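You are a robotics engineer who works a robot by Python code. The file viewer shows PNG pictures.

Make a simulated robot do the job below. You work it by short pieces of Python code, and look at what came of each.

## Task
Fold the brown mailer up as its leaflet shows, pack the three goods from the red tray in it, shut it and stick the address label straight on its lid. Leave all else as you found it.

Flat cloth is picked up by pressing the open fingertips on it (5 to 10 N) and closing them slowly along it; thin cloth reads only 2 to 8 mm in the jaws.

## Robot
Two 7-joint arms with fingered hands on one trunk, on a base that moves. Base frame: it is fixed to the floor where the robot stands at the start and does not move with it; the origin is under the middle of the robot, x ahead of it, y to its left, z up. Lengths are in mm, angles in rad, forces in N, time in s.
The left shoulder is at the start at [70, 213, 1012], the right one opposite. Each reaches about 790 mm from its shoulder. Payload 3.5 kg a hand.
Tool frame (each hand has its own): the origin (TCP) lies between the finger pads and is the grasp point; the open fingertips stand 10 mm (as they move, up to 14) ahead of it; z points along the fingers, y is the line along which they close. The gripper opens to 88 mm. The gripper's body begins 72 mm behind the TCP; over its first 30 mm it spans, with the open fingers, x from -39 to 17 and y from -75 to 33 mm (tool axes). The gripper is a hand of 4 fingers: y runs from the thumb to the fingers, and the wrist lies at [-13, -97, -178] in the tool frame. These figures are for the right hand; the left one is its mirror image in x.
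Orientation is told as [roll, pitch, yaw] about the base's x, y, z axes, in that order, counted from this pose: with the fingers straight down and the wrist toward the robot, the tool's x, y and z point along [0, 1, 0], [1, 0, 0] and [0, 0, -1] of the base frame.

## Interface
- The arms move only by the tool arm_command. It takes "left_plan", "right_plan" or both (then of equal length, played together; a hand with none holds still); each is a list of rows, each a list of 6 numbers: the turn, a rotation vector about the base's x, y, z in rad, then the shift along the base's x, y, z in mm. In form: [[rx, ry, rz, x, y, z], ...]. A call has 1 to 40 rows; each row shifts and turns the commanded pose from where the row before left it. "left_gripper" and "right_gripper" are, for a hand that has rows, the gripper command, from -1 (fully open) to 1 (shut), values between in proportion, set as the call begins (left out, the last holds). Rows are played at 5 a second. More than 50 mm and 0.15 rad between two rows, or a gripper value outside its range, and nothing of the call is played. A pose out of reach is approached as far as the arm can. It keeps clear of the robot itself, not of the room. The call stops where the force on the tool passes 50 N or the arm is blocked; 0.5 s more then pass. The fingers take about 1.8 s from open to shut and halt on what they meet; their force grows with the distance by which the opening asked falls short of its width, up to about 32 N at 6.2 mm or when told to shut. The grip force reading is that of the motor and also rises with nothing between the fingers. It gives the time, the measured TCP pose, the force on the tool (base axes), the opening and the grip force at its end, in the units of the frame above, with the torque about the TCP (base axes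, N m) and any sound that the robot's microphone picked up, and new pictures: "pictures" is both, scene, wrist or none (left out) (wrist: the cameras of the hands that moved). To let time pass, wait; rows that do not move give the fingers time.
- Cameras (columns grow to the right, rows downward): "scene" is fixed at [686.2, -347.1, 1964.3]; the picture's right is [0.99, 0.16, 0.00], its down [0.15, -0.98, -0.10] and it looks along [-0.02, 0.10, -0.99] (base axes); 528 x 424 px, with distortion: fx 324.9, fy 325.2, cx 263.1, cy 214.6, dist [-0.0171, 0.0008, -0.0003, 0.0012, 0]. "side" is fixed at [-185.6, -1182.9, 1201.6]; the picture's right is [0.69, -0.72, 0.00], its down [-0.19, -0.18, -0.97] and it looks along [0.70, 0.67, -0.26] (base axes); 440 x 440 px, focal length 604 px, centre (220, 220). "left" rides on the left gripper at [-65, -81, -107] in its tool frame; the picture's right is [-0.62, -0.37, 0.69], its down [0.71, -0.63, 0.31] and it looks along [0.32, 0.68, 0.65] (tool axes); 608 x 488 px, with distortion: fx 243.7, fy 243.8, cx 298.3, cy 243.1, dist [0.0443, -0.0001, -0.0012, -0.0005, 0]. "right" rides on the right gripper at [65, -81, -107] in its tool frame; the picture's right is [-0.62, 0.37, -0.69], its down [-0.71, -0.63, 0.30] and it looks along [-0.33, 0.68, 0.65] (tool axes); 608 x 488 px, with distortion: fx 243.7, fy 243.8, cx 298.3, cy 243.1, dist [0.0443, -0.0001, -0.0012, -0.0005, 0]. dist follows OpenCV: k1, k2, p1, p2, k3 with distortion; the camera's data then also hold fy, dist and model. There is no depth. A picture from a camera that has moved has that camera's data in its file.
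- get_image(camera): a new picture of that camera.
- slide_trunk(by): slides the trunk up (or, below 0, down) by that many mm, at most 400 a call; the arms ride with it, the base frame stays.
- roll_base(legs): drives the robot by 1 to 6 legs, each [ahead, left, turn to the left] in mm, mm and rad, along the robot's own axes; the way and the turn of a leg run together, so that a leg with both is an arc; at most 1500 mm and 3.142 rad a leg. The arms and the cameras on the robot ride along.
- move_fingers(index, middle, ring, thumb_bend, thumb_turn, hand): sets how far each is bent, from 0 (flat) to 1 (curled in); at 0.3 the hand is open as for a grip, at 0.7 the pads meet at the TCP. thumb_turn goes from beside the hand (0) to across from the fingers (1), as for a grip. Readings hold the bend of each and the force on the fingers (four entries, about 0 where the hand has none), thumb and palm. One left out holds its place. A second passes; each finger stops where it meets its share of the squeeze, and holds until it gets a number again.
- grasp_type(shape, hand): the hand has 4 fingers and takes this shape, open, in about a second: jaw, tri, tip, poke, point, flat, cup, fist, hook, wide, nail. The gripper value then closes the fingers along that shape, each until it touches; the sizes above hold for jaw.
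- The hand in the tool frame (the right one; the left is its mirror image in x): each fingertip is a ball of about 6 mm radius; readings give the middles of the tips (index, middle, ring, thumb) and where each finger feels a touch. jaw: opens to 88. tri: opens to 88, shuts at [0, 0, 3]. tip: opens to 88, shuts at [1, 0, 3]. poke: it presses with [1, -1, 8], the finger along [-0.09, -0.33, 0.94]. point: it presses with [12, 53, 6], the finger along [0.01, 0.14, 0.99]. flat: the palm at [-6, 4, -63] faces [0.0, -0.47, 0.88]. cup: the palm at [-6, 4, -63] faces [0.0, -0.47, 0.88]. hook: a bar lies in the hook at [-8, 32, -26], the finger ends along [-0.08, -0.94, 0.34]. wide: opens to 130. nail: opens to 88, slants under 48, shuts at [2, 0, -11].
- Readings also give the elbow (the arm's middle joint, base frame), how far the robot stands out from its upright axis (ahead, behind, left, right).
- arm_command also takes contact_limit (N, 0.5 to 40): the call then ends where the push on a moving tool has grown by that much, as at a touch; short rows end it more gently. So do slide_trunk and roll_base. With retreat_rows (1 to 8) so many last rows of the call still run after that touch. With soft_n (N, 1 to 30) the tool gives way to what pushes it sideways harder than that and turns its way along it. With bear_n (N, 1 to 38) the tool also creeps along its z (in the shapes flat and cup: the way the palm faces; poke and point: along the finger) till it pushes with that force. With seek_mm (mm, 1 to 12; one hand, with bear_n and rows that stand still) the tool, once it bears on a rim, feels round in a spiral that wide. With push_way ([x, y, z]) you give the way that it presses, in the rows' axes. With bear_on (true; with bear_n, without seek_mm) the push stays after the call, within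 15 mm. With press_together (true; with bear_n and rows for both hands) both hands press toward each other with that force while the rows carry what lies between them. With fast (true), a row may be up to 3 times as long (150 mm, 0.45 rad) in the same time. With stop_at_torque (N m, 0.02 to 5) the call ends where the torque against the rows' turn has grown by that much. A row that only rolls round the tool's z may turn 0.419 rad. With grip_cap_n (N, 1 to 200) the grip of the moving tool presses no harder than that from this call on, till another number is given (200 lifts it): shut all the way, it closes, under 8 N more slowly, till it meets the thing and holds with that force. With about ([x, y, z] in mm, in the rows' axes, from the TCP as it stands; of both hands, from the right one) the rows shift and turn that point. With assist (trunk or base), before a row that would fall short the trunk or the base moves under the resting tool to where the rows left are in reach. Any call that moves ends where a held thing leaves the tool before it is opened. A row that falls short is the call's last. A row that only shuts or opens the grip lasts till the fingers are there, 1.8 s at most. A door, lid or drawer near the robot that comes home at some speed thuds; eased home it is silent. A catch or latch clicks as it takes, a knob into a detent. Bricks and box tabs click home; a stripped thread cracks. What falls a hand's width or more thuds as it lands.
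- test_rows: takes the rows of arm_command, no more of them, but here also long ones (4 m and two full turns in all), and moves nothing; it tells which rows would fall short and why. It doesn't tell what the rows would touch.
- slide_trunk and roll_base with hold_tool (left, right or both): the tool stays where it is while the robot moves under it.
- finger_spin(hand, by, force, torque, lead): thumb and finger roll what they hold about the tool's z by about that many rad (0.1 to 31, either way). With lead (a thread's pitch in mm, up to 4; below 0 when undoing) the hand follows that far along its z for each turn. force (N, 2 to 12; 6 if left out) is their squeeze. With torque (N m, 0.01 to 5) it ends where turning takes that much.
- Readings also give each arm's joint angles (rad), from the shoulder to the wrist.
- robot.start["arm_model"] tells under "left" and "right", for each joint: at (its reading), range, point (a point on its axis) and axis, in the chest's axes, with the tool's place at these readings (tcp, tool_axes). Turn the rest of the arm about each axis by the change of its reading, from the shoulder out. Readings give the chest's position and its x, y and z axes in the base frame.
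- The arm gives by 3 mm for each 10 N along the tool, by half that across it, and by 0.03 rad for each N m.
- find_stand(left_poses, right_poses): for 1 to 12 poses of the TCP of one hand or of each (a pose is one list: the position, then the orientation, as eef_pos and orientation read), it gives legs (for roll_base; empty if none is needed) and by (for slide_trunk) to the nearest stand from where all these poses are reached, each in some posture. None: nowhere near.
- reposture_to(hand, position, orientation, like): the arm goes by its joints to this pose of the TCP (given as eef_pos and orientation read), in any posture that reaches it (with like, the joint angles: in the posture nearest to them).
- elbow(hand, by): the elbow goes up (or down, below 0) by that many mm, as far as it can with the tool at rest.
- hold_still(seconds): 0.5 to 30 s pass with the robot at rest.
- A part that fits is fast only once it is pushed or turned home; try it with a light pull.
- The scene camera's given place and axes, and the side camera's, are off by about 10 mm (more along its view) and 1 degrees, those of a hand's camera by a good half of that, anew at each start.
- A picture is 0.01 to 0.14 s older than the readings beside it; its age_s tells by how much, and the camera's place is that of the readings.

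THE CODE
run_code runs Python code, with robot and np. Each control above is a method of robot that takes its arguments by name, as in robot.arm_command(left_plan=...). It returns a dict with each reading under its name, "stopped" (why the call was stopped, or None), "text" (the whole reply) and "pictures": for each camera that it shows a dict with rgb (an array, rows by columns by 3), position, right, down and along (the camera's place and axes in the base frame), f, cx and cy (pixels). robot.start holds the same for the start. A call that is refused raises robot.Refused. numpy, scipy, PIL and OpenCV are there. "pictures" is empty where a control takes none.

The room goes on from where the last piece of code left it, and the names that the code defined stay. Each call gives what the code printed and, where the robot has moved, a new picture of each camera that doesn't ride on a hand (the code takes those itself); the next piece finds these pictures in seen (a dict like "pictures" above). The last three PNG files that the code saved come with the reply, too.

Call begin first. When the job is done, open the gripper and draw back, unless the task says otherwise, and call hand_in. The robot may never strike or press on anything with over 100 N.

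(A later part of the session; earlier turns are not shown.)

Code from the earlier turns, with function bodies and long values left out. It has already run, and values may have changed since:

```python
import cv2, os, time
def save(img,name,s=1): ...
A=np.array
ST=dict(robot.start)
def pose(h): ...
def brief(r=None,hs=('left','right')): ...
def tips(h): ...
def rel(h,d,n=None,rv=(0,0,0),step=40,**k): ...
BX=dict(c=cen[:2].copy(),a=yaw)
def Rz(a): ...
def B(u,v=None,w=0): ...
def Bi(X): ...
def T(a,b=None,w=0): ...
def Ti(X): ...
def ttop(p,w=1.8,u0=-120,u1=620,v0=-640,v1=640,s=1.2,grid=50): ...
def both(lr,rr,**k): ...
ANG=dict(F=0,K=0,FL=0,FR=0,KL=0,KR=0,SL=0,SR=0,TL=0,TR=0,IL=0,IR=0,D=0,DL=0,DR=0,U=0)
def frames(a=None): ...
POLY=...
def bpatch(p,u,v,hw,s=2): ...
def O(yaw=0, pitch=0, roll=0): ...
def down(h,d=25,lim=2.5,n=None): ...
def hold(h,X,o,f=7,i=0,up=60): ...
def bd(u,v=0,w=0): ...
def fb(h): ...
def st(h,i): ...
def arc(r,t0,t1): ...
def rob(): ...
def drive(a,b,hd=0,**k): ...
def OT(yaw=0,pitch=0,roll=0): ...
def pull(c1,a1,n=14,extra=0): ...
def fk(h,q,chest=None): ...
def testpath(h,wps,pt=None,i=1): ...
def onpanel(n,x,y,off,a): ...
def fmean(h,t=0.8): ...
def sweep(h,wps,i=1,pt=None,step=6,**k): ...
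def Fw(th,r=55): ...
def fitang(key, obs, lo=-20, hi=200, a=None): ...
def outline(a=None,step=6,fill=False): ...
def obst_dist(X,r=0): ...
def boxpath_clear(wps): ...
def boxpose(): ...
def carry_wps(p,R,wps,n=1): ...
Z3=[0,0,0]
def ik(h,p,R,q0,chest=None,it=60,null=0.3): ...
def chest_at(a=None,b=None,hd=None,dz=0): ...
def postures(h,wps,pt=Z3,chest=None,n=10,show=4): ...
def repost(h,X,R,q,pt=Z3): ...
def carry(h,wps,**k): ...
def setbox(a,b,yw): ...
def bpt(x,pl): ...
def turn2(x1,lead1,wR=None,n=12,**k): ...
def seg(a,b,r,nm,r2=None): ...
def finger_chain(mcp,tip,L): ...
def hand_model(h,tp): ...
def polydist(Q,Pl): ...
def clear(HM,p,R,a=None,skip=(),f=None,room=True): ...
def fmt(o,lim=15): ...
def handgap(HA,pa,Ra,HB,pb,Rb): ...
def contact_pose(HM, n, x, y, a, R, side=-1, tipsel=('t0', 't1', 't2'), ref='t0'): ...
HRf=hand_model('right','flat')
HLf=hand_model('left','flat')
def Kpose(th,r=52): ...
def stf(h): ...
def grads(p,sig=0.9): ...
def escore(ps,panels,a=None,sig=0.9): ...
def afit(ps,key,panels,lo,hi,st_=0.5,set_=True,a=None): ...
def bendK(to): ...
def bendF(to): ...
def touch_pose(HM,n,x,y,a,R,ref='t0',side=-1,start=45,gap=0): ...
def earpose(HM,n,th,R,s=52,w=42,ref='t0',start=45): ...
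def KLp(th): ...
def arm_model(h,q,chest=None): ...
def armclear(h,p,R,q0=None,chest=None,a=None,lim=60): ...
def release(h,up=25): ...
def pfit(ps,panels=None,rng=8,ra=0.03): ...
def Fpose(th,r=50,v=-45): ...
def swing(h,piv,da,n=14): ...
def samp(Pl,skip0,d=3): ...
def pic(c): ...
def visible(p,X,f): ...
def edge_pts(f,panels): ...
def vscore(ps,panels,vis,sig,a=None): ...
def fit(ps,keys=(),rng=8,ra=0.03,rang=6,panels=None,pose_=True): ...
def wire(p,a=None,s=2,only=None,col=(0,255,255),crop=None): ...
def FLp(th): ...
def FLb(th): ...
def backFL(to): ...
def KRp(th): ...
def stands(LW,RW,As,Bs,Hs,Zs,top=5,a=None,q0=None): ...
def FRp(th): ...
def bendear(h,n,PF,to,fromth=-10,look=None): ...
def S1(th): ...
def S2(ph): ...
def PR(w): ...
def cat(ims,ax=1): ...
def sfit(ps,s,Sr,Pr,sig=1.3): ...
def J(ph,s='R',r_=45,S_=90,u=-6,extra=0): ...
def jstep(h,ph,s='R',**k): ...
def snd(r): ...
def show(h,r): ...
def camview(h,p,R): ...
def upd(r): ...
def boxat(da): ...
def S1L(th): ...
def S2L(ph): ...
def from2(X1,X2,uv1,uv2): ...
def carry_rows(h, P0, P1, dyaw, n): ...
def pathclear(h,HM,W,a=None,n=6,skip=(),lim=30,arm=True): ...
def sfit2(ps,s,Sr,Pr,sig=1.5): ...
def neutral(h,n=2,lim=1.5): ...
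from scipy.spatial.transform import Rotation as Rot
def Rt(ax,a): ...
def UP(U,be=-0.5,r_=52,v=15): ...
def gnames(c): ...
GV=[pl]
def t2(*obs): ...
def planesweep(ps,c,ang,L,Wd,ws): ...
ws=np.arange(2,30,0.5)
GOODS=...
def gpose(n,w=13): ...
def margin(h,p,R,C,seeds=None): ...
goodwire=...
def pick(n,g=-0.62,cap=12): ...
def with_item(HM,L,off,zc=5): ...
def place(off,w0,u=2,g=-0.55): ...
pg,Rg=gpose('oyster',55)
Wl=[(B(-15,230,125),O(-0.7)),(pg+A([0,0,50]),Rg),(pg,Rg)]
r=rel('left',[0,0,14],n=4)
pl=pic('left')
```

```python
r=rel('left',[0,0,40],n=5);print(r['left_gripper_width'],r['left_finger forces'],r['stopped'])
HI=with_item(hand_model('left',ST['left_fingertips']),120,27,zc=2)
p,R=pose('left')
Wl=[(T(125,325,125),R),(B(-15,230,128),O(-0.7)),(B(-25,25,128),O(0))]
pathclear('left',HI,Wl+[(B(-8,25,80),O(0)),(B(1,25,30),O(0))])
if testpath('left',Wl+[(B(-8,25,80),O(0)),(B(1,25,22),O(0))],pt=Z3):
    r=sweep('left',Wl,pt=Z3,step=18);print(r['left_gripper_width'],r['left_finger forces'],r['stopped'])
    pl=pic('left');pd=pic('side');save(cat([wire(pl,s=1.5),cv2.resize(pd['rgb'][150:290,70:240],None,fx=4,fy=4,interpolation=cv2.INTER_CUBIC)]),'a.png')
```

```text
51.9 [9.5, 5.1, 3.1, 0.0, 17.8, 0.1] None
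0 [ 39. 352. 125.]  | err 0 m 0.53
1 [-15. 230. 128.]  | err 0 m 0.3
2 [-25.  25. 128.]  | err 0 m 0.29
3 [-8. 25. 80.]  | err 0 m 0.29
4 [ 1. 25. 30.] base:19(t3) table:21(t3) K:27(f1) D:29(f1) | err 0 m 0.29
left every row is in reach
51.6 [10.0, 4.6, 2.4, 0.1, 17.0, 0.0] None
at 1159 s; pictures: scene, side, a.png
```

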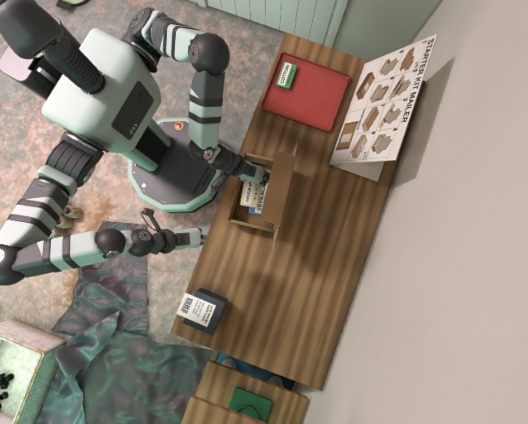

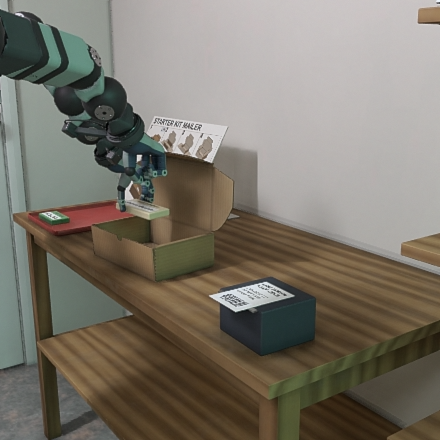

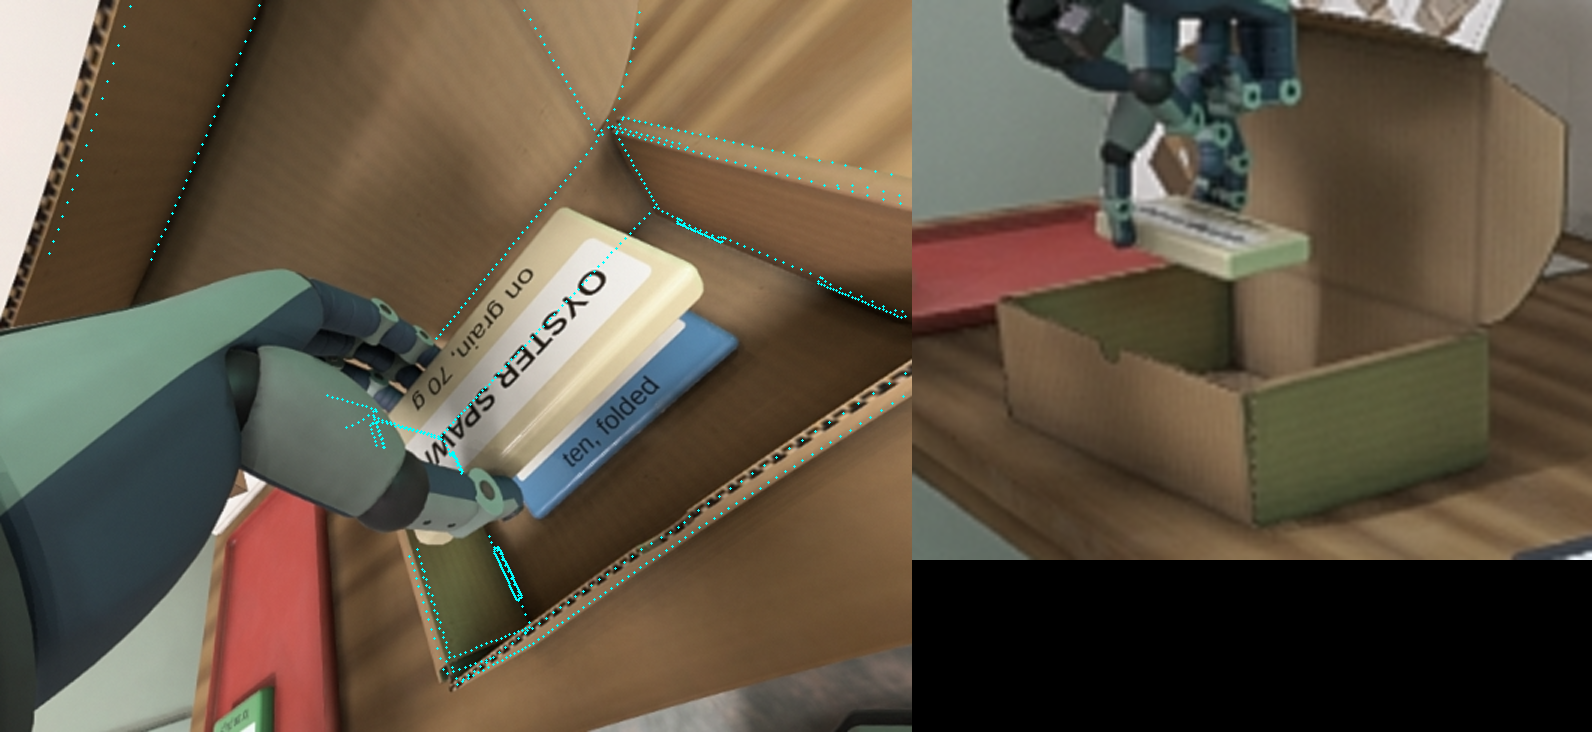

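```python
place(25,36)
pl=pic('left');w1=wire(pl,s=1.3)
GOODS['cotton'].update(c=(64.5,437),top=18,an=1.591,off=-5)
pg,Rg=gpose('cotton',55)
Wl=[(B(-15,230,125),O(-0.1)),(pg+A([0,0,50]),Rg),(pg,Rg)]
pathclear('left',hand_model('left',ST['left_fingertips']),Wl)
if testpath('left',Wl+[gpose('cotton',12)],pt=Z3):
    sweep('left',Wl,pt=Z3,step=25)
    pl=pic('left');save(cat([w1,goodwire(pl,'cotton',s=1.3)]),'a.png')
    save(ttop(pl,w=18,u0=0,u1=120,v0=360,v1=530,s=5,grid=20),'b.png')
    print(Ti(tips('left')).round(1))
```

```text
l F [ 0.5  0.1 -1.1] ff [9.5, 4.6, 2.9, 0.1, 16.9, 0.1]
touch [ 4.2 24.5 23.8] [0.0, 0.5, 0.2] 51.3
68.9 [0.0, 0.1, 0.0, 0.0, 0.0, 0.0]
l F [-0.2  0.7  0.6] ff [0.1, 0.0, 0.1, 0.0, 0.0, 0.0]
0 [-15. 230. 125.]  | err 0 m 0.23
1 [ -8. 465. 105.]  | err 0 m 0.08
2 [ -8. 465.  55.] tray:10(t1) | err 0 m 0.35
left every row is in reach
[[103.4 427.9  52.6]
 [103.  442.   51.3]
 [103.7 456.8  54.7]
 [ 23.4 431.6  52.3]]
at 1176 s; pictures: scene, side, a.png, b.png
```

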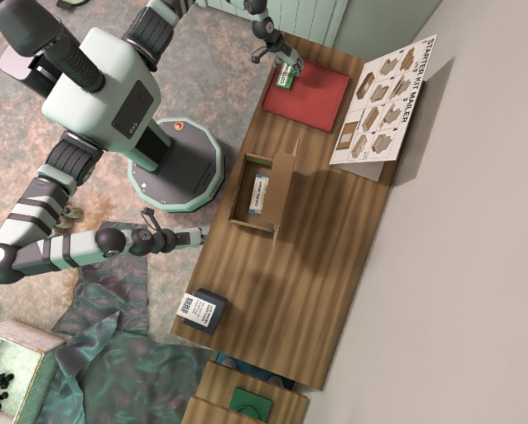

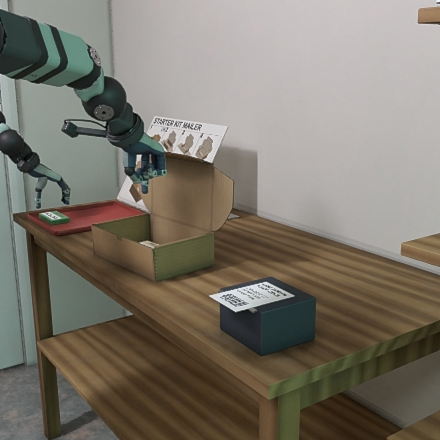

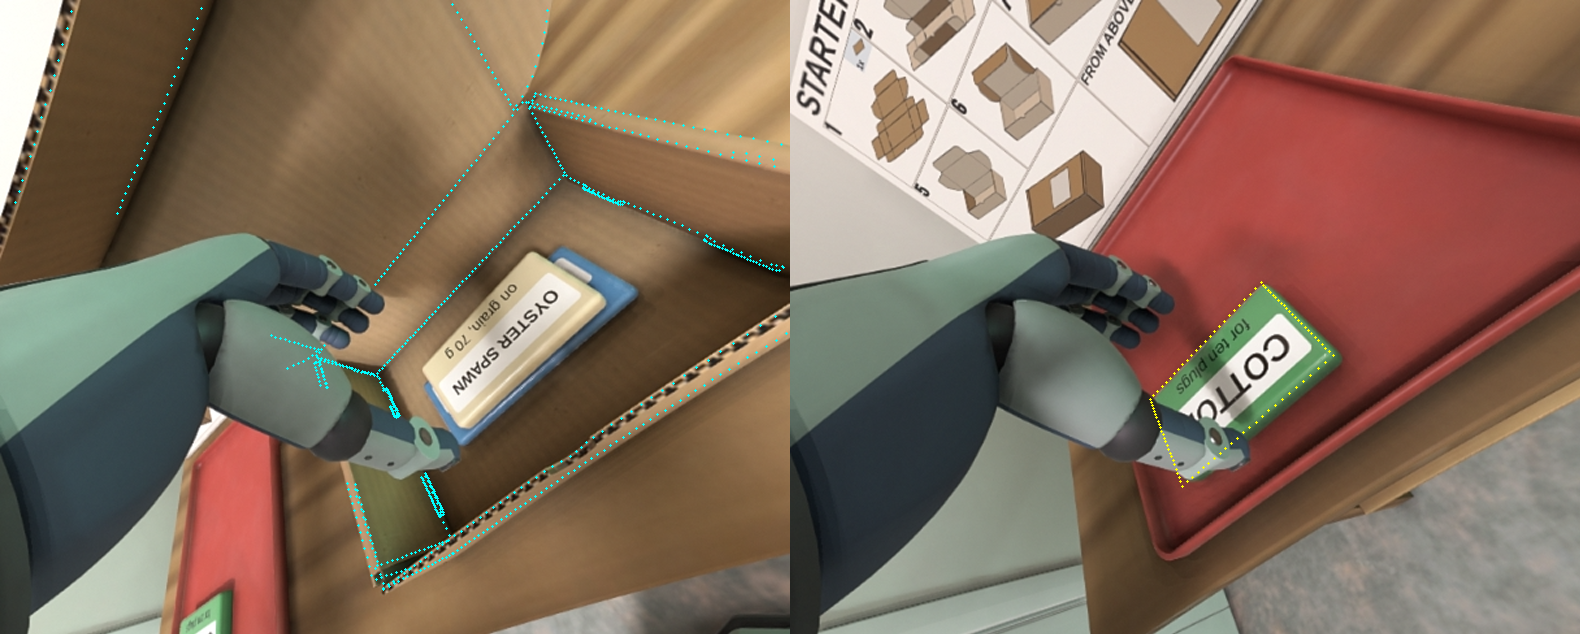

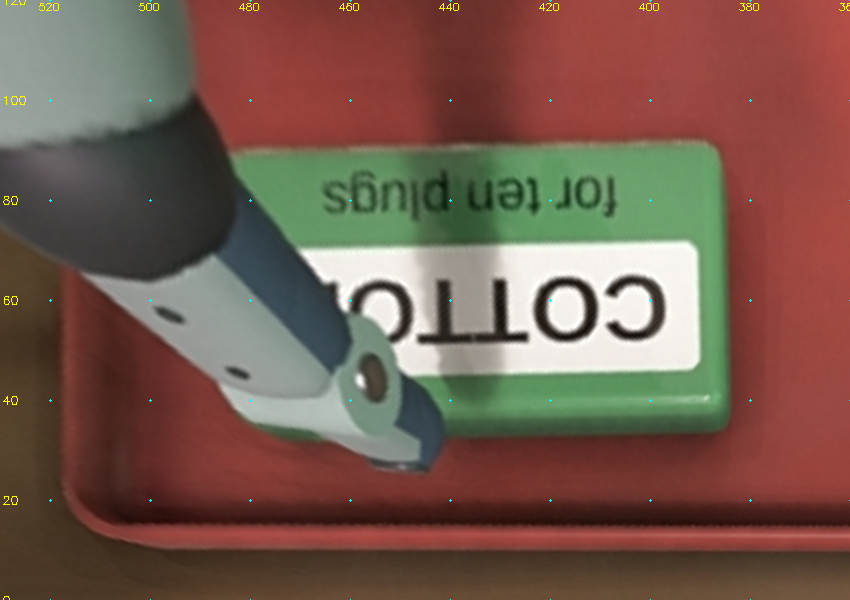

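```python
GOODS['cotton'].update(c=(67,436))
r=pick('cotton',g=-0.47,cap=12)
r=rel('left',[0,0,14],n=4);print(r['left_gripper_width'],r['left_finger forces'],r['stopped'])
if r['left_gripper_width']>48:
    r=rel('left',[4,0,35],n=5)
    HI=with_item(hand_model('left',ST['left_fingertips']),100,-5,zc=2)
    p,R=pose('left')
    Wl=[(T(100,400,115),R),(B(-12,230,130),O(-0.1)),(B(-25,-7,130),O(0))]
    pathclear('left',HI,Wl+[(B(-8,-7,90),O(0)),(B(3,-7,45),O(0))])
    if testpath('left',Wl+[(B(-8,-7,90),O(0)),(B(3,-7,35),O(0))],pt=Z3):
        r=sweep('left',Wl,pt=Z3,step=18);print(r['left_gripper_width'],r['left_finger forces'],r['stopped'])
pl=pic('left');save(wire(pl,s=1.5),'a.png')
```

```text
touch at [[104.9, 426.8, 11.9], [104.1, 441.0, 12.9], [104.3, 455.1, 14.6], [27.3, 430.8, 13.2]] [0.0, 0.2, 0.1, 0.0, 0.0, 0.1] [0.7, -0.3, -0.6]
[12.4 10.8 15.1 13.7] [-0.1, -0.1, 0.1]
grip 50.0 11.9 [6.6, 2.9, 1.8, 0.0, 11.5, 0.1] [0.0, 0.3, 0.7] [12.4 13.2 15.9 13.2]
48.4 [6.4, 3.1, 2.1, 0.0, 11.7, 0.0] None
0 [ 23. 429. 115.] tray:30(t0) | err 0 m 0.38
1 [-12. 230. 130.]  | err 0 m 0.25
2 [-25.  -7. 130.]  | err 0 m 0.21
3 [-8. -7. 90.]  | err 0 m 0.21
4 [ 3. -7. 45.] D:26(f1) K:26(f1) | err 0 m 0.21
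left every row is in reach
48.1 [6.4, 2.7, 1.6, 0.1, 10.9, 0.0] None
at 1191 s; pictures: scene, side, a.png
```

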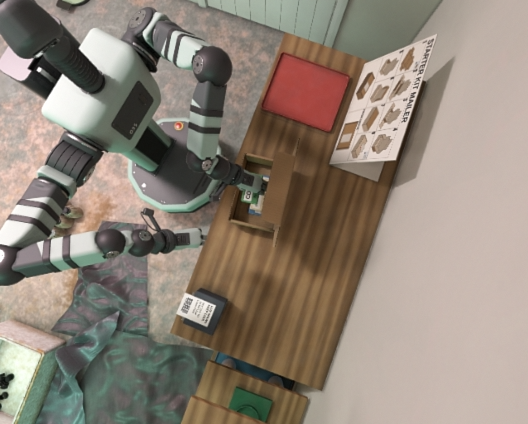

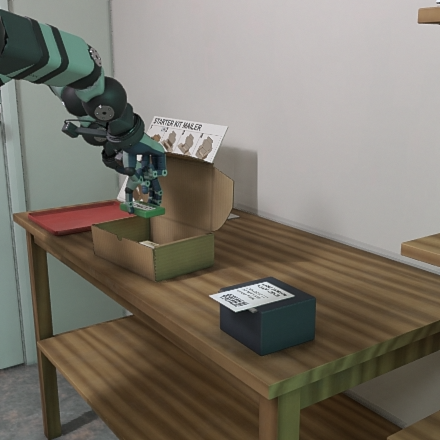

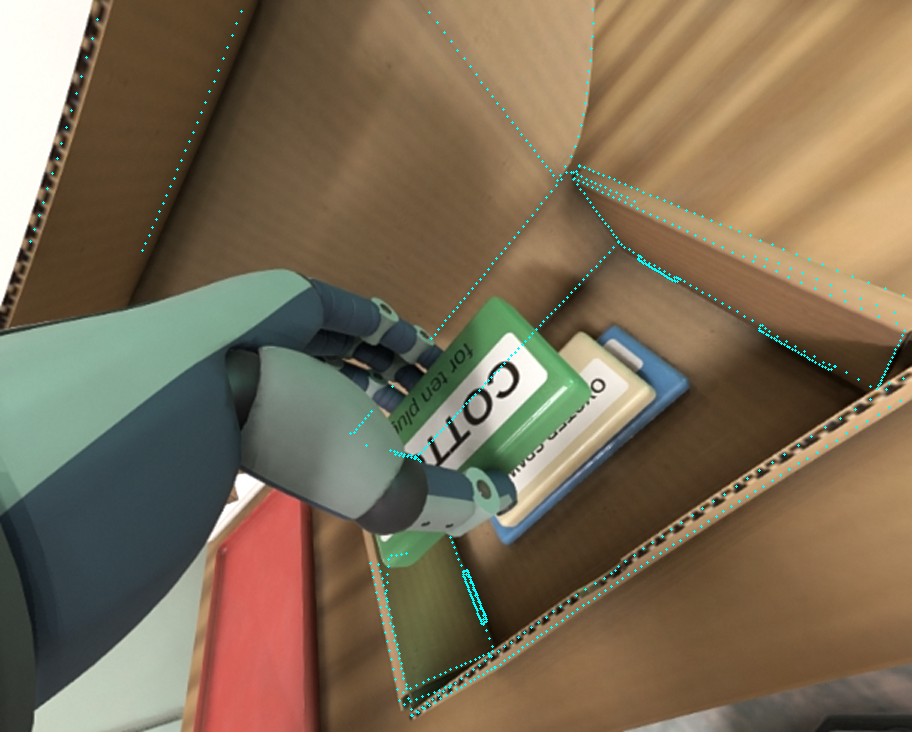

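```python
place(-7,52,u=3,g=-0.5)
pl=pic('left');w1=cv2.resize(pl['rgb'],None,fx=1.5,fy=1.5,interpolation=cv2.INTER_CUBIC)
Wl=[(B(-45,150,170),O(-0.5))]
if testpath('left',Wl,pt=Z3): sweep('left',Wl,pt=Z3,step=25)
ps_=pic('scene');pl=pic('left');pr=pic('right');fit([ps_,pl,pr],['F','K','U'],rng=3,ra=0.02,rang=3)
save(w1,'a.png');save(cat([wire(pl,s=1.2),wire(pr,s=1.2)]),'b.png')
```

```text
l F [-0.5 -0.4  0.1] ff [6.8, 2.4, 1.7, 0.0, 10.9, 0.0]
touch [ 2.4 -7.8 41. ] [0.4, 0.0, 1.0] 47.9
64.9 [0.1, 0.0, 0.0, 0.0, 0.0, 0.1]
l F [ 0.1 -0.6 -0.4] ff [0.1, 0.1, 0.1, 0.0, 0.0, 0.0]
left every row is in reach
shift [-0.052  0.225  0.002] pose [128.421 -28.783   0.122] {'F': 85.8, 'K': 85.9, 'U': 75.3} score 245.3
at 1203 s; pictures: scene, side, a.png, b.png
```

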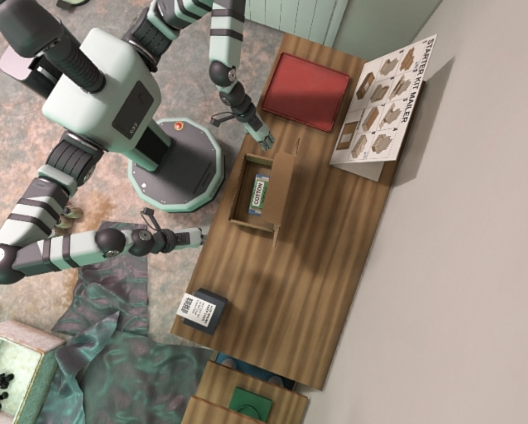

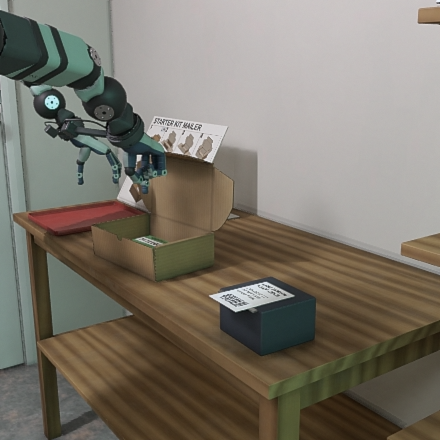

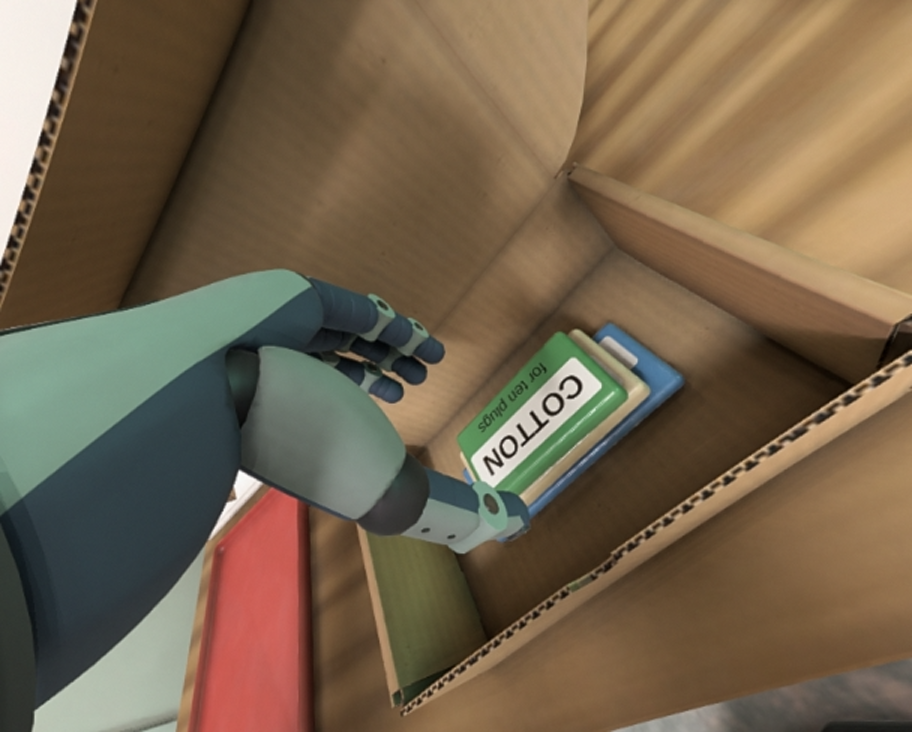

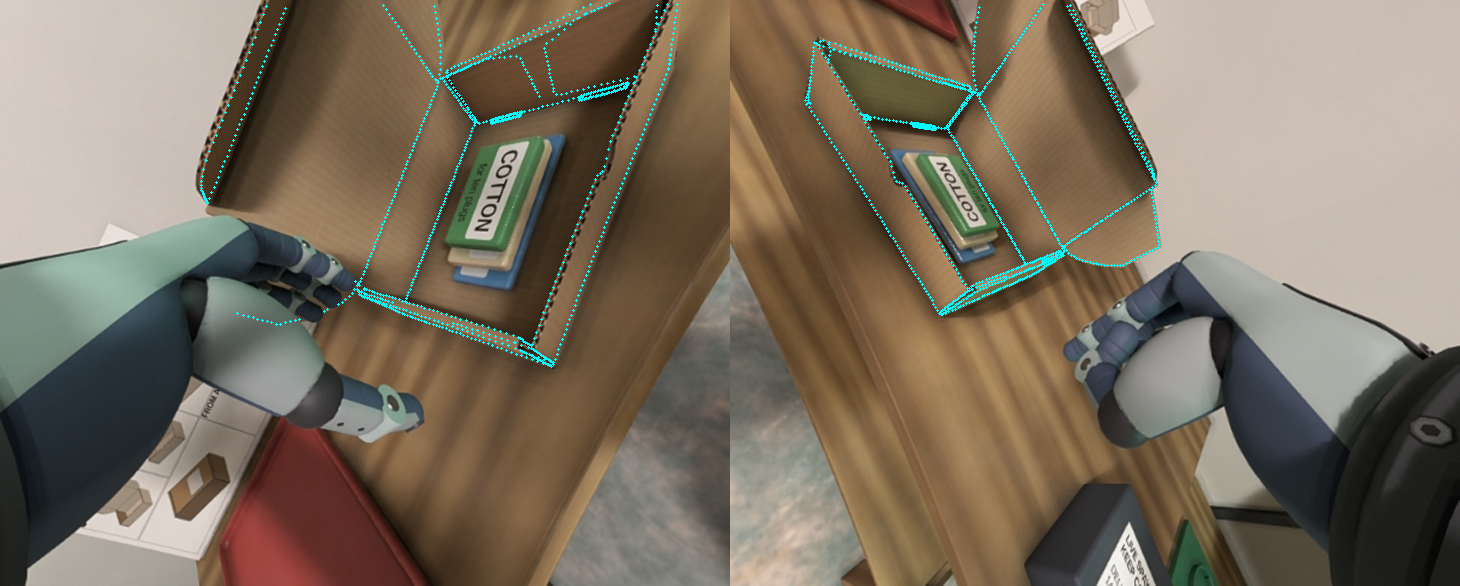

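```python
FD=A([0,0.88,0.47])/np.hypot(.88,.47);FN=A([0,-0.47,0.88])/np.hypot(.88,.47)
def Rpad(h,toe,gam):
    sg=1 if h=='left' else -1
    f=A([np.cos(gam),0,-np.sin(gam)]);n=A([0,-sg,0.])
    Q=Rz(-sg*toe);f=Q@f;n=Q@n
    Wm=np.c_[np.cross(f,n),f,n];Tm=np.c_[[1,0,0],FD,FN]
    return Rz(BX['a'])@Wm@Tm.T
def PAD(h,th,psi=None,gam=0.3,xl=97,s=30,du=0):
    sg=1 if h=='left' else -1;n='DL' if h=='left' else 'DR';HM=HLf if h=='left' else HRf
    psi=89 if psi is None else psi
    a=dict(DL=th,DR=th,D=180-psi-ANG['K'])
    R=Rpad(h,np.interp(th,[20,70],[0.28,0.0]),gam)
    f=frames(a)[n];E=(f@A([63,-sg*xl,0,1.]))[:3]+bd(du,0,0)
    tip=A([sg*8.9,90.3,-16.4]);ref=tip-A([0,0.79,0.61])*s
    p=E+bd(0,sg*40,0)-R@ref;Pw=HM[0]@R.T;dv=bd(0,-sg,0)
    fing=np.isin(HM[2],['f0','f1','f2','t0','t1','t2'])
    for k in range(60):
        d=(polydist((p+Pw[fing]-bd(du,0,0)-f[:3,3])@f[:3,:3],POLY[n])-HM[1][fing]-1).min()
        if d<0.05: break
        p=p+dv*d*0.8
    return p,R,a
seq=[(0,92),(15,88),(45,89),(70,89),(92,89),(92,70),(92,45),(92,35)]
for gam in (0.3,):
  for th,psi in seq:
    wl=PAD('left',th,psi,gam);wr=PAD('right',th,psi,gam)
    print(th,psi,Bi(wl[0]+wl[1]@A([8.9,90.3,-16.4])).round(),Bi(wr[0]+wr[1]@A([-8.9,90.3,-16.4])).round(),fmt(clear(HLf,*wl),20),'|',fmt(clear(HRf,*wr),20))
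LW=[PAD('left',*s_) for s_ in seq[:-1]];RW=[PAD('right',*s_) for s_ in seq[:-1]]
out=stands(LW,RW,[-560,-510,-460],[-30],[0,0.1],[-100,-40,20],top=8)
```

```text
0 92 [113. 174. 161.] [ 113. -174.  161.] DL:0(f2) | DR:0(f2)
15 88 [ 90. 172. 160.] [  90. -172.  160.] DL:0(f2) | DR:0(f2)
45 89 [ 65. 160. 160.] [  65. -160.  160.] DL:0(f2) | DR:0(f2)
70 89 [ 51. 140. 160.] [  51. -140.  160.] DL:0(f2) | DR:0(f2)
92 89 [ 47. 119. 160.] [  47. -119.  160.] DL:0(t1) | DR:0(t1)
92 70 [ 20. 118. 134.] [  20. -118.  134.] DL:0(t1) U:17(th) | DR:0(t1) U:17(th)
92 45 [ -1. 118.  88.] [  -1. -118.   88.] TL:-6(t2) IL:-6(t2) SL:-3(f2) FL:-1(f2) DL:-1(t3) U:9(th) F:13(f2) | IR:-6(t2) TR:-6(t2) SR:-3(f2) FR:-1(f2) DR:-1(t3) U:9(th) F:13(f2)
92 35 [ -4. 118.  68.] [  -4. -118.   68.] SL:-8(f2) TL:-8(f1) FL:-8(f2) IL:-6(t2) F:-1(f2) DL:-1(t3) U:8(th) KL:9(t1) | SR:-8(f2) TR:-8(f1) FR:-8(f2) IR:-6(t1) F:-1(f2) DR:-1(t3) U:8(th) KR:9(t1)
0.75 (-560, -30, 0.1, 20, {'left': np.float64(0.87), 'right': np.float64(0.75)}, 99) {'left': array([ 1.5,  0.5,  1.1,  1.1, -0.2, -0.1,  0.3]), 'right': array([ 1.4,  0.6,  1.2,  0.8, -0.3, -0.6,  0.3])}
0.74 (-560, -30, 0.1, -40, {'left': np.float64(0.77), 'right': np.float64(0.74)}, 99) {'left': array([ 1.7,  0.6,  1.1,  1.2, -0.1, -0.1,  0.3]), 'right': array([ 1.6,  0.7,  1.1,  0.9, -0.2, -0.6,  0.3])}
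0.66 (-560, -30, 0, -40, {'left': np.float64(0.67), 'right': np.float64(0.66)}, 99) {'left': array([ 1.7,  0.7,  1. ,  1.3, -0.1, -0.1,  0.3]), 'right': array([ 1.6,  0.5,  1.2,  0.7, -0.1, -0.6,  0.3])}
0.65 (-560, -30, 0.1, -100, {'left': np.float64(0.69), 'right': np.float64(0.65)}, 99) {'left': array([ 1.8,  0.6,  1.1,  1.2, -0. , -0.1,  0.4]), 'right': array([ 1.8,  0.7,  1.1,  1. , -0.1, -0.6,  0.3])}
0.64 (-510, -30, 0.1, 20, {'left': np.float64(0.67), 'right': np.float64(0.64)}, 99) {'left': array([ 1.6,  0.7,  1. ,  1.4, -0.2,  0. ,  0.2]), 'right': array([ 1.6,  0.8,  1. ,  1.2, -0.3, -0.4,  0.2])}
0.59 (-560, -30, 0, -100, {'left': np.float64(0.59), 'right': np.float64(0.72)}, 99) {'left': array([ 1.9,  0.7,  1.1,  1.4, -0. , -0.1,  0.4]), 'right': array([ 1.7,  0.5,  1.2,  0.8, -0.1, -0.6,  0.3])}
0.58 (-510, -30, 0, 20, {'left': np.float64(0.58), 'right': np.float64(0.73)}, 99) {'left': array([ 1.6,  0.8,  1. ,  1.5, -0.3,  0.1,  0.2]), 'right': array([ 1.5,  0.7,  1.1,  1.1, -0.2, -0.4,  0.2])}
0.53 (-510, -30, 0.1, -40, {'left': np.float64(0.57), 'right': np.float64(0.53)}, 99) {'left': array([ 1.7,  0.7,  1.1,  1.5, -0.1,  0. ,  0.3]), 'right': array([ 1.7,  0.9,  1. ,  1.3, -0.2, -0.4,  0.3])}
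at 1203 s; pictures: none, as the robot has not moved
```

```python
GAM=0.15
def PADf(h,th,psi=89): return PAD(h,th,psi,GAM,xl=103,s=33)
def tipT(h): return A([8.9 if h=='left' else -8.9,90.3,-16.4])
def PAD2(h,psi,th=93):
    n='DL' if h=='left' else 'DR'
    p,R,a=PADf(h,th);X=p+R@tipT(h);loc=np.linalg.inv(frames(a)[n])@np.r_[X,1]
    a2={**a,'D':180-psi-ANG['K']};R2=Rpad(h,0,np.interp(psi,[45,89],[0.0,GAM]))
    return (frames(a2)[n]@loc)[:3]-R2@tipT(h),R2,a2
for w in [PADf('left',t) for t in(0,20,60,80,93)]+[PAD2('left',p) for p in(75,60,50,40,33)]:
    print({k:round(v) for k,v in w[2].items()},Bi(w[0]+w[1]@tipT('left')).round(),fmt(clear(HLf,*w),20))
print(Ti(pose('left')[0]),Ti(pose('right')[0]))
Wl=[(T(110,260,190),OT(-0.3,-0.1))];Wr=[(T(60,-300,200),OT(0.3,-0.1))]
if testpath('left',Wl,pt=Z3) and testpath('right',Wr,pt=Z3):
    sweep('left',Wl,pt=Z3,step=30);sweep('right',Wr,pt=Z3,step=30)
    drive(-550,-15,0.08);upd(robot.slide_trunk(by=-20))
    upd(robot.grasp_type(shape='flat',hand='left'));upd(robot.grasp_type(shape='flat',hand='right'))
    print(Bi(pose('left')[0]),Bi(pose('right')[0]),ST['left_joint angles'],ST['right_joint angles'])
```

```text
{'DL': 0, 'DR': 0, 'D': 5} [111. 173. 171.] DL:0(f2)
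{'DL': 20, 'DR': 20, 'D': 5} [ 90. 169. 171.] DL:0(f2)
{'DL': 60, 'DR': 60, 'D': 5} [ 59. 148. 170.] DL:0(f2)
{'DL': 80, 'DR': 80, 'D': 5} [ 52. 129. 170.] DL:0(f2)
{'DL': 93, 'DR': 93, 'D': 5} [ 51. 118. 170.] DL:0(t1)
{'DL': 93, 'DR': 93, 'D': 19} [ 29. 118. 159.] DL:0(t1) U:12(t3)
{'DL': 93, 'DR': 93, 'D': 34} [  8. 118. 142.] DL:0(t1) U:5(t3)
{'DL': 93, 'DR': 93, 'D': 44} [ -3. 118. 128.] DL:0(t1) U:4(t3) D:20(t0)
{'DL': 93, 'DR': 93, 'D': 54} [-11. 118. 112.] DL:0(t0) U:4(t3) SL:11(f2) TL:11(f2) IL:11(f2) F:13(f2) FL:13(f2) D:17(t0)
{'DL': 93, 'DR': 93, 'D': 61} [-15. 118. 100.] SL:-1(f2) TL:-1(f2) DL:-0(t0) IL:0(f2) FL:1(f2) F:2(f2) U:5(t3) D:14(t0)
[ 67.315 110.849 171.4  ] [   8.01  -236.454  213.8  ]
left every row is in reach
right every row is in reach
robot (array([-538.5,  -29.4]), np.float64(0.082)) None
[-180.969  343.46   170.1  ] [-171.432 -218.945  182.3  ] [2.532, 1.206, 0.74, 2.222, 0.927, 0.225, -0.813] [2.649, 1.04, 0.445, 2.009, 0.557, -0.086, -1.11]
at 1211 s; pictures: scene, side
```

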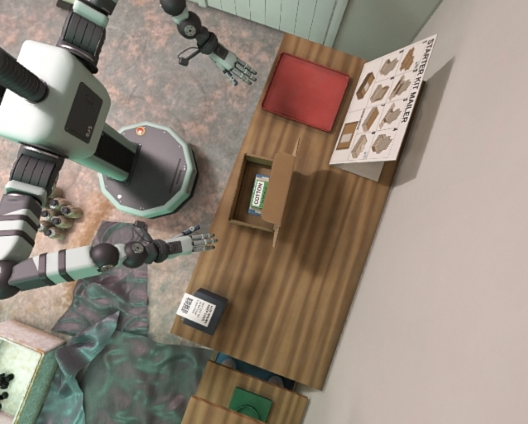

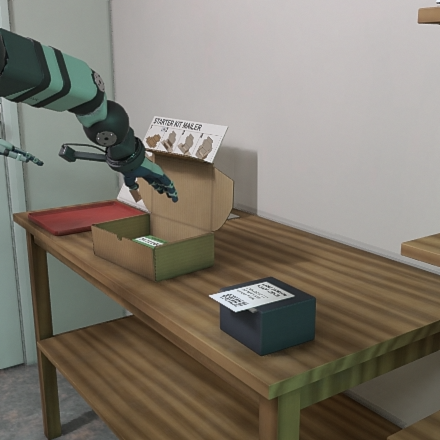

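```python
ps_=pic('scene');pl=pic('left');pr=pic('right');fit([ps_,pl,pr],['K','U'],rng=3,ra=0.015,rang=2)
PW={}
for h,sg,HM in(('left',1,HLf),('right',-1,HRf)):
    p,R,_=PADf(h,0,180-ANG['K']-ANG['D'])
    PW[h]=[(p+bd(-40,sg*70,20),R),(p+bd(0,sg*22,0),R)]
    pathclear(h,HM,PW[h])
    allw=PW[h]+[PR(PADf(h,t)) for t in(20,60,93)]+[PR(PAD2(h,q_)) for q_ in(70,42)]
    testpath(h,allw,pt=Z3);o=postures(h,allw,show=2)
```

```text
shift [ 0.443  1.47  -0.015] pose [128.681 -27.27    0.107] {'K': 85.5, 'U': 76.0} score 193.8
0 [ -5. 207. 210.]  | err 0 m 0.44
1 [ 35. 159. 190.] DL:20(f0) | err 0 m 1.07
left every row is in reach
bad 0 margin 0.52 q0 [ 1.64  0.89  1.08  1.47 -0.3  -0.11  0.13] q1 [ 1.27  0.53  1.04  1.7  -0.95  0.67 -0.45] elbow [-302.  418.  323.] [-250.  336.  229.]
bad 0 margin 0.49 q0 [ 1.79  0.81  0.78  1.46 -0.49 -0.07  0.27] q1 [ 1.31  0.51  0.96  1.7  -0.98  0.7  -0.41] elbow [-289.  406.  350.] [-244.  331.  239.]
0 [  -5. -207.  210.]  | err 0 m 0.48
1 [  35. -159.  190.] DR:20(f0) | err 0 m 0.91
right every row is in reach
bad 0 margin 0.71 q0 [ 1.34  0.98  1.6   1.16 -0.   -0.55 -0.08] q1 [ 1.2   0.87  1.19  1.75 -0.76  0.33 -0.37] elbow [-254. -449.  282.] [-248. -429.  237.]
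bad 0 margin 0.65 q0 [ 1.55  0.95  1.16  1.14 -0.34 -0.53  0.17] q1 [ 1.27  0.85  1.07  1.74 -0.81  0.35 -0.33] elbow [-245. -444.  308.] [-240. -424.  248.]
at 1211 s; pictures: scene, side
```

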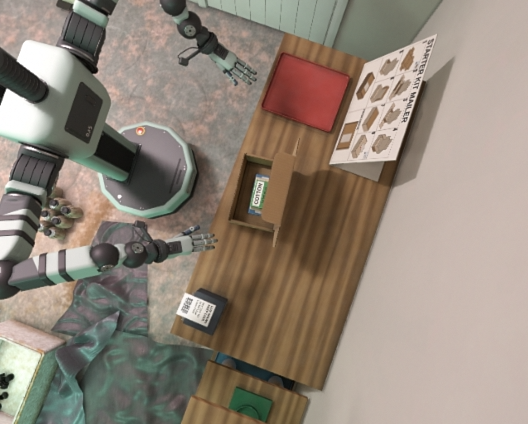

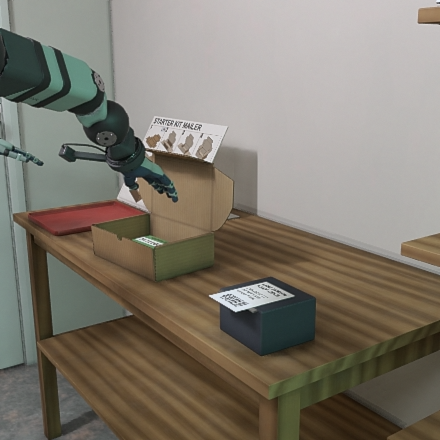

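```python
for h in('left','right'): r=sweep(h,PW[h][:1],pt=Z3,step=25);brief(r,[h])
ps_=pic('scene');pl=pic('left');pr=pic('right');fit([ps_,pl,pr],['K','D','U'],rng=3,ra=0.02,rang=2)
for h,sg in(('left',1),('right',-1)):
    p,R,_=PADf(h,0,180-ANG['K']-ANG['D']);r=sweep(h,[(p+bd(0,sg*18,0),R)],pt=Z3,step=15);stf(h)
ps_=pic('scene');pl=pic('left');pr=pic('right');fit([ps_,pl,pr],['D','DL','DR'],rng=2,ra=0.01,rang=2)
save(cat([wire(pl,s=1.2),wire(pr,s=1.2)]),'a.png');save(wire(ps_,s=5,crop=(190,100,340,280)),'b.png')
print(ST['left_fingertips'],ST['right_fingertips'])
```

```text
left pos [672.5, 42.8, 968.3] ori [-1.501, 0.137, 0.123] F [0.1, 0.1, -0.6] w 80.3 gf 0.1 ff [0.1, 0.1, 0.1, 0.0, 0.1, 0.0]
right pos [634.2, -368.0, 967.8] ori [1.501, 0.136, -0.318] F [-0.1, -0.7, 0.6] w 80.5 gf 0.1 ff [0.0, 0.1, 0.0, 0.0, 0.0, 0.0]
shift [-0.503 -1.897  0.002] pose [128.383 -29.21    0.108] {'K': 85.9, 'D': 1.5, 'U': 74.2} score 278.5
l F [ 0.2  0.9 -0.8] ff [0.0, 0.1, 0.0, 0.1, 0.1, 0.0]
r F [ 0.1 -0.2 -0.5] ff [0.0, 0.0, 0.0, 0.0, 0.1, 0.0]
shift [1.485 0.59  0.012] pose [129.796 -28.463   0.12 ] {'D': 2.0, 'DL': 1.8, 'DR': 3.9} score 238.1
[[-10.3, 81.5, -21.0], [9.1, 89.3, -16.1], [28.8, 83.0, -19.7], [-34.1, 46.8, -39.3]] [[9.3, 80.6, -21.0], [-9.5, 88.5, -15.7], [-27.7, 81.6, -20.5], [34.0, 47.4, -39.7]]
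at 1226 s; pictures: scene, side, a.png, b.png
```

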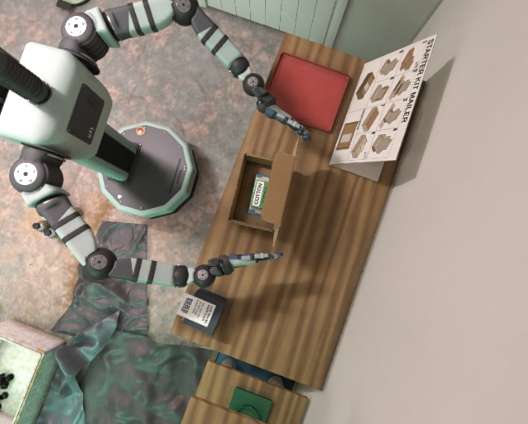

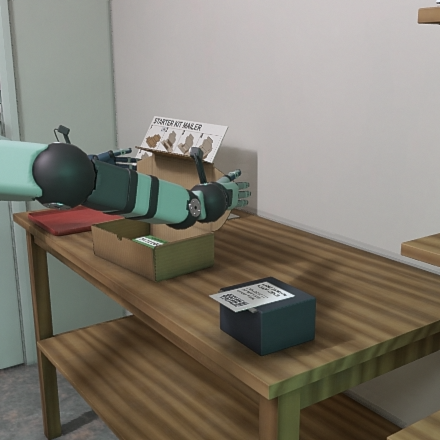

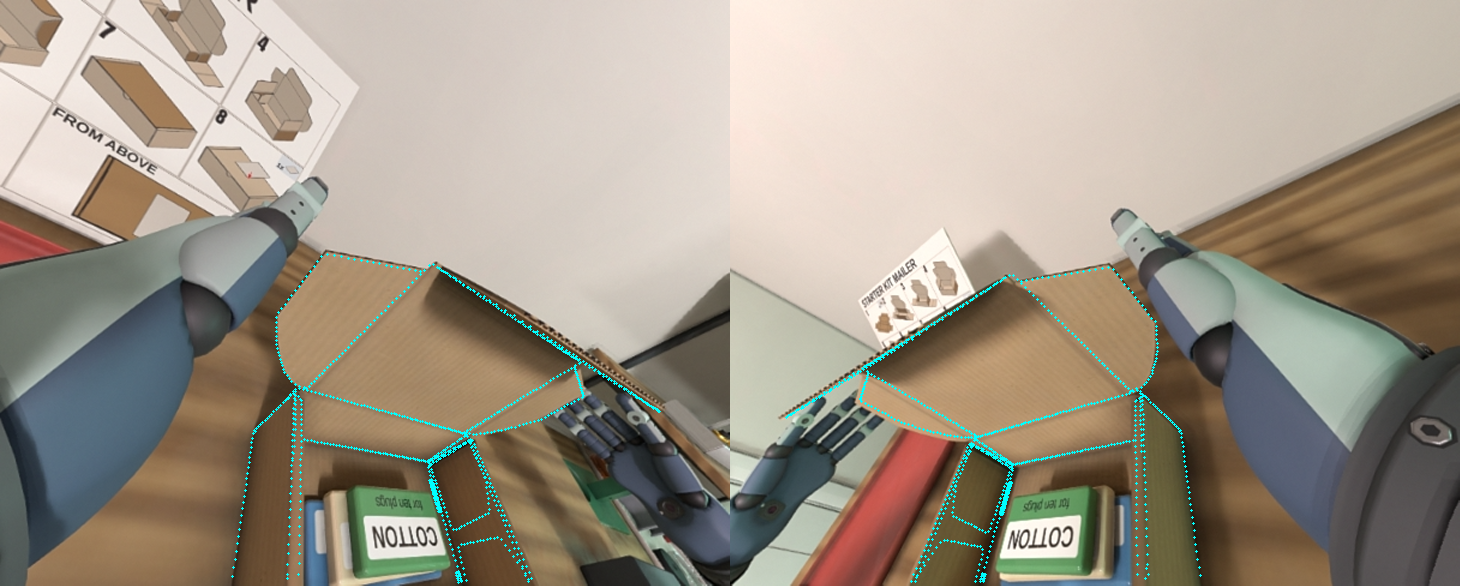

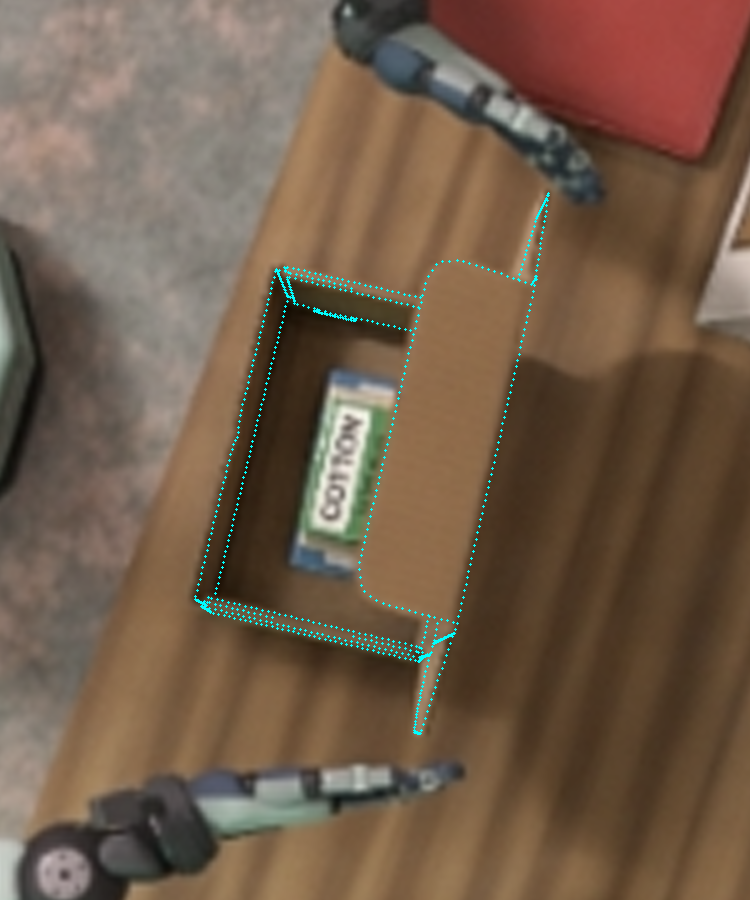

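```python
def sweep2(WL,WR,step=4,ang=0.04,**k):
    cur={h:pose(h) for h in('left','right')};rows={'left':[],'right':[]}
    for wl,wr in zip(WL,WR):
        d={}
        for h,w in(('left',wl),('right',wr)):
            d[h]=np.r_[Rot.from_matrix(w[1]@cur[h][1].T).as_rotvec(),w[0]-cur[h][0]];cur[h]=(w[0],w[1])
        n=max(1,*[int(np.ceil(max(np.linalg.norm(x[3:])/step,np.linalg.norm(x[:3])/ang))) for x in d.values()])
        for h in d: rows[h]+=[d[h]/n]*n
    for j in range(0,len(rows['left']),40):
        r=both(rows['left'][j:j+40],rows['right'][j:j+40],**k)
        if r['stopped']: print('STOP',r['stopped']);break
    return r
def look3(keys,rng=3,ra=0.02,rang=6,crop=(190,100,340,280),pose_=True):
    global pl,pr,ps_
    ps_=pic('scene');pl=pic('left');pr=pic('right');fit([ps_,pl,pr],keys,rng=rng,ra=ra,rang=rang,pose_=pose_)
    save(cat([wire(pl,s=1.2),wire(pr,s=1.2)]),'a.png');save(wire(ps_,s=5,crop=crop),'b.png')
setbox(129,-28.8,0.115);ANG.update(K=85.9,D=1.8,DL=0,DR=0,U=74)
for th,psi in ((0,92),(6,88),(15,87),(25,87)):
    sweep2([PADf('left',th,psi)],[PADf('right',th,psi)],step=3);print(th,fb('left'),fb('right'),ST['left_finger forces'],ST['right_finger forces'])
ANG.update(PADf('left',25,87)[2]);look3(['D','DL','DR'],rang=10)
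```

```text
0 [ 0.1 -0.4  0.2] [-0.1 -0.2 -0.3] [0.1, 0.0, 0.0, 0.1, 0.1, 0.0] [0.0, 0.1, 0.0, 0.0, 0.0, 0.1]
6 [-0.1  0.5  0.2] [ 1.  -0.  -0.6] [0.2, 0.0, 0.4, 0.0, 0.0, 0.0] [0.1, 0.0, 0.0, 0.0, 0.0, 0.1]
15 [0.3 1.1 0.5] [ 0.4 -1.   0. ] [0.1, 0.0, 1.5, 0.1, 0.1, 0.0] [0.1, 0.1, 1.4, 0.1, 0.0, 0.1]
25 [ 0.   4.4 -0.4] [-0.1 -4.8  0.9] [1.7, 0.9, 1.5, 0.0, 0.0, 0.0] [0.9, 0.0, 4.1, 0.0, 0.0, 0.1]
shift [-7.56   0.397 -0.01 ] pose [121.444 -29.273   0.105] {'D': 6.2, 'DL': 25.5, 'DR': 33.8} score 200.4
at 1233 s; pictures: scene, side, a.png, b.png
```

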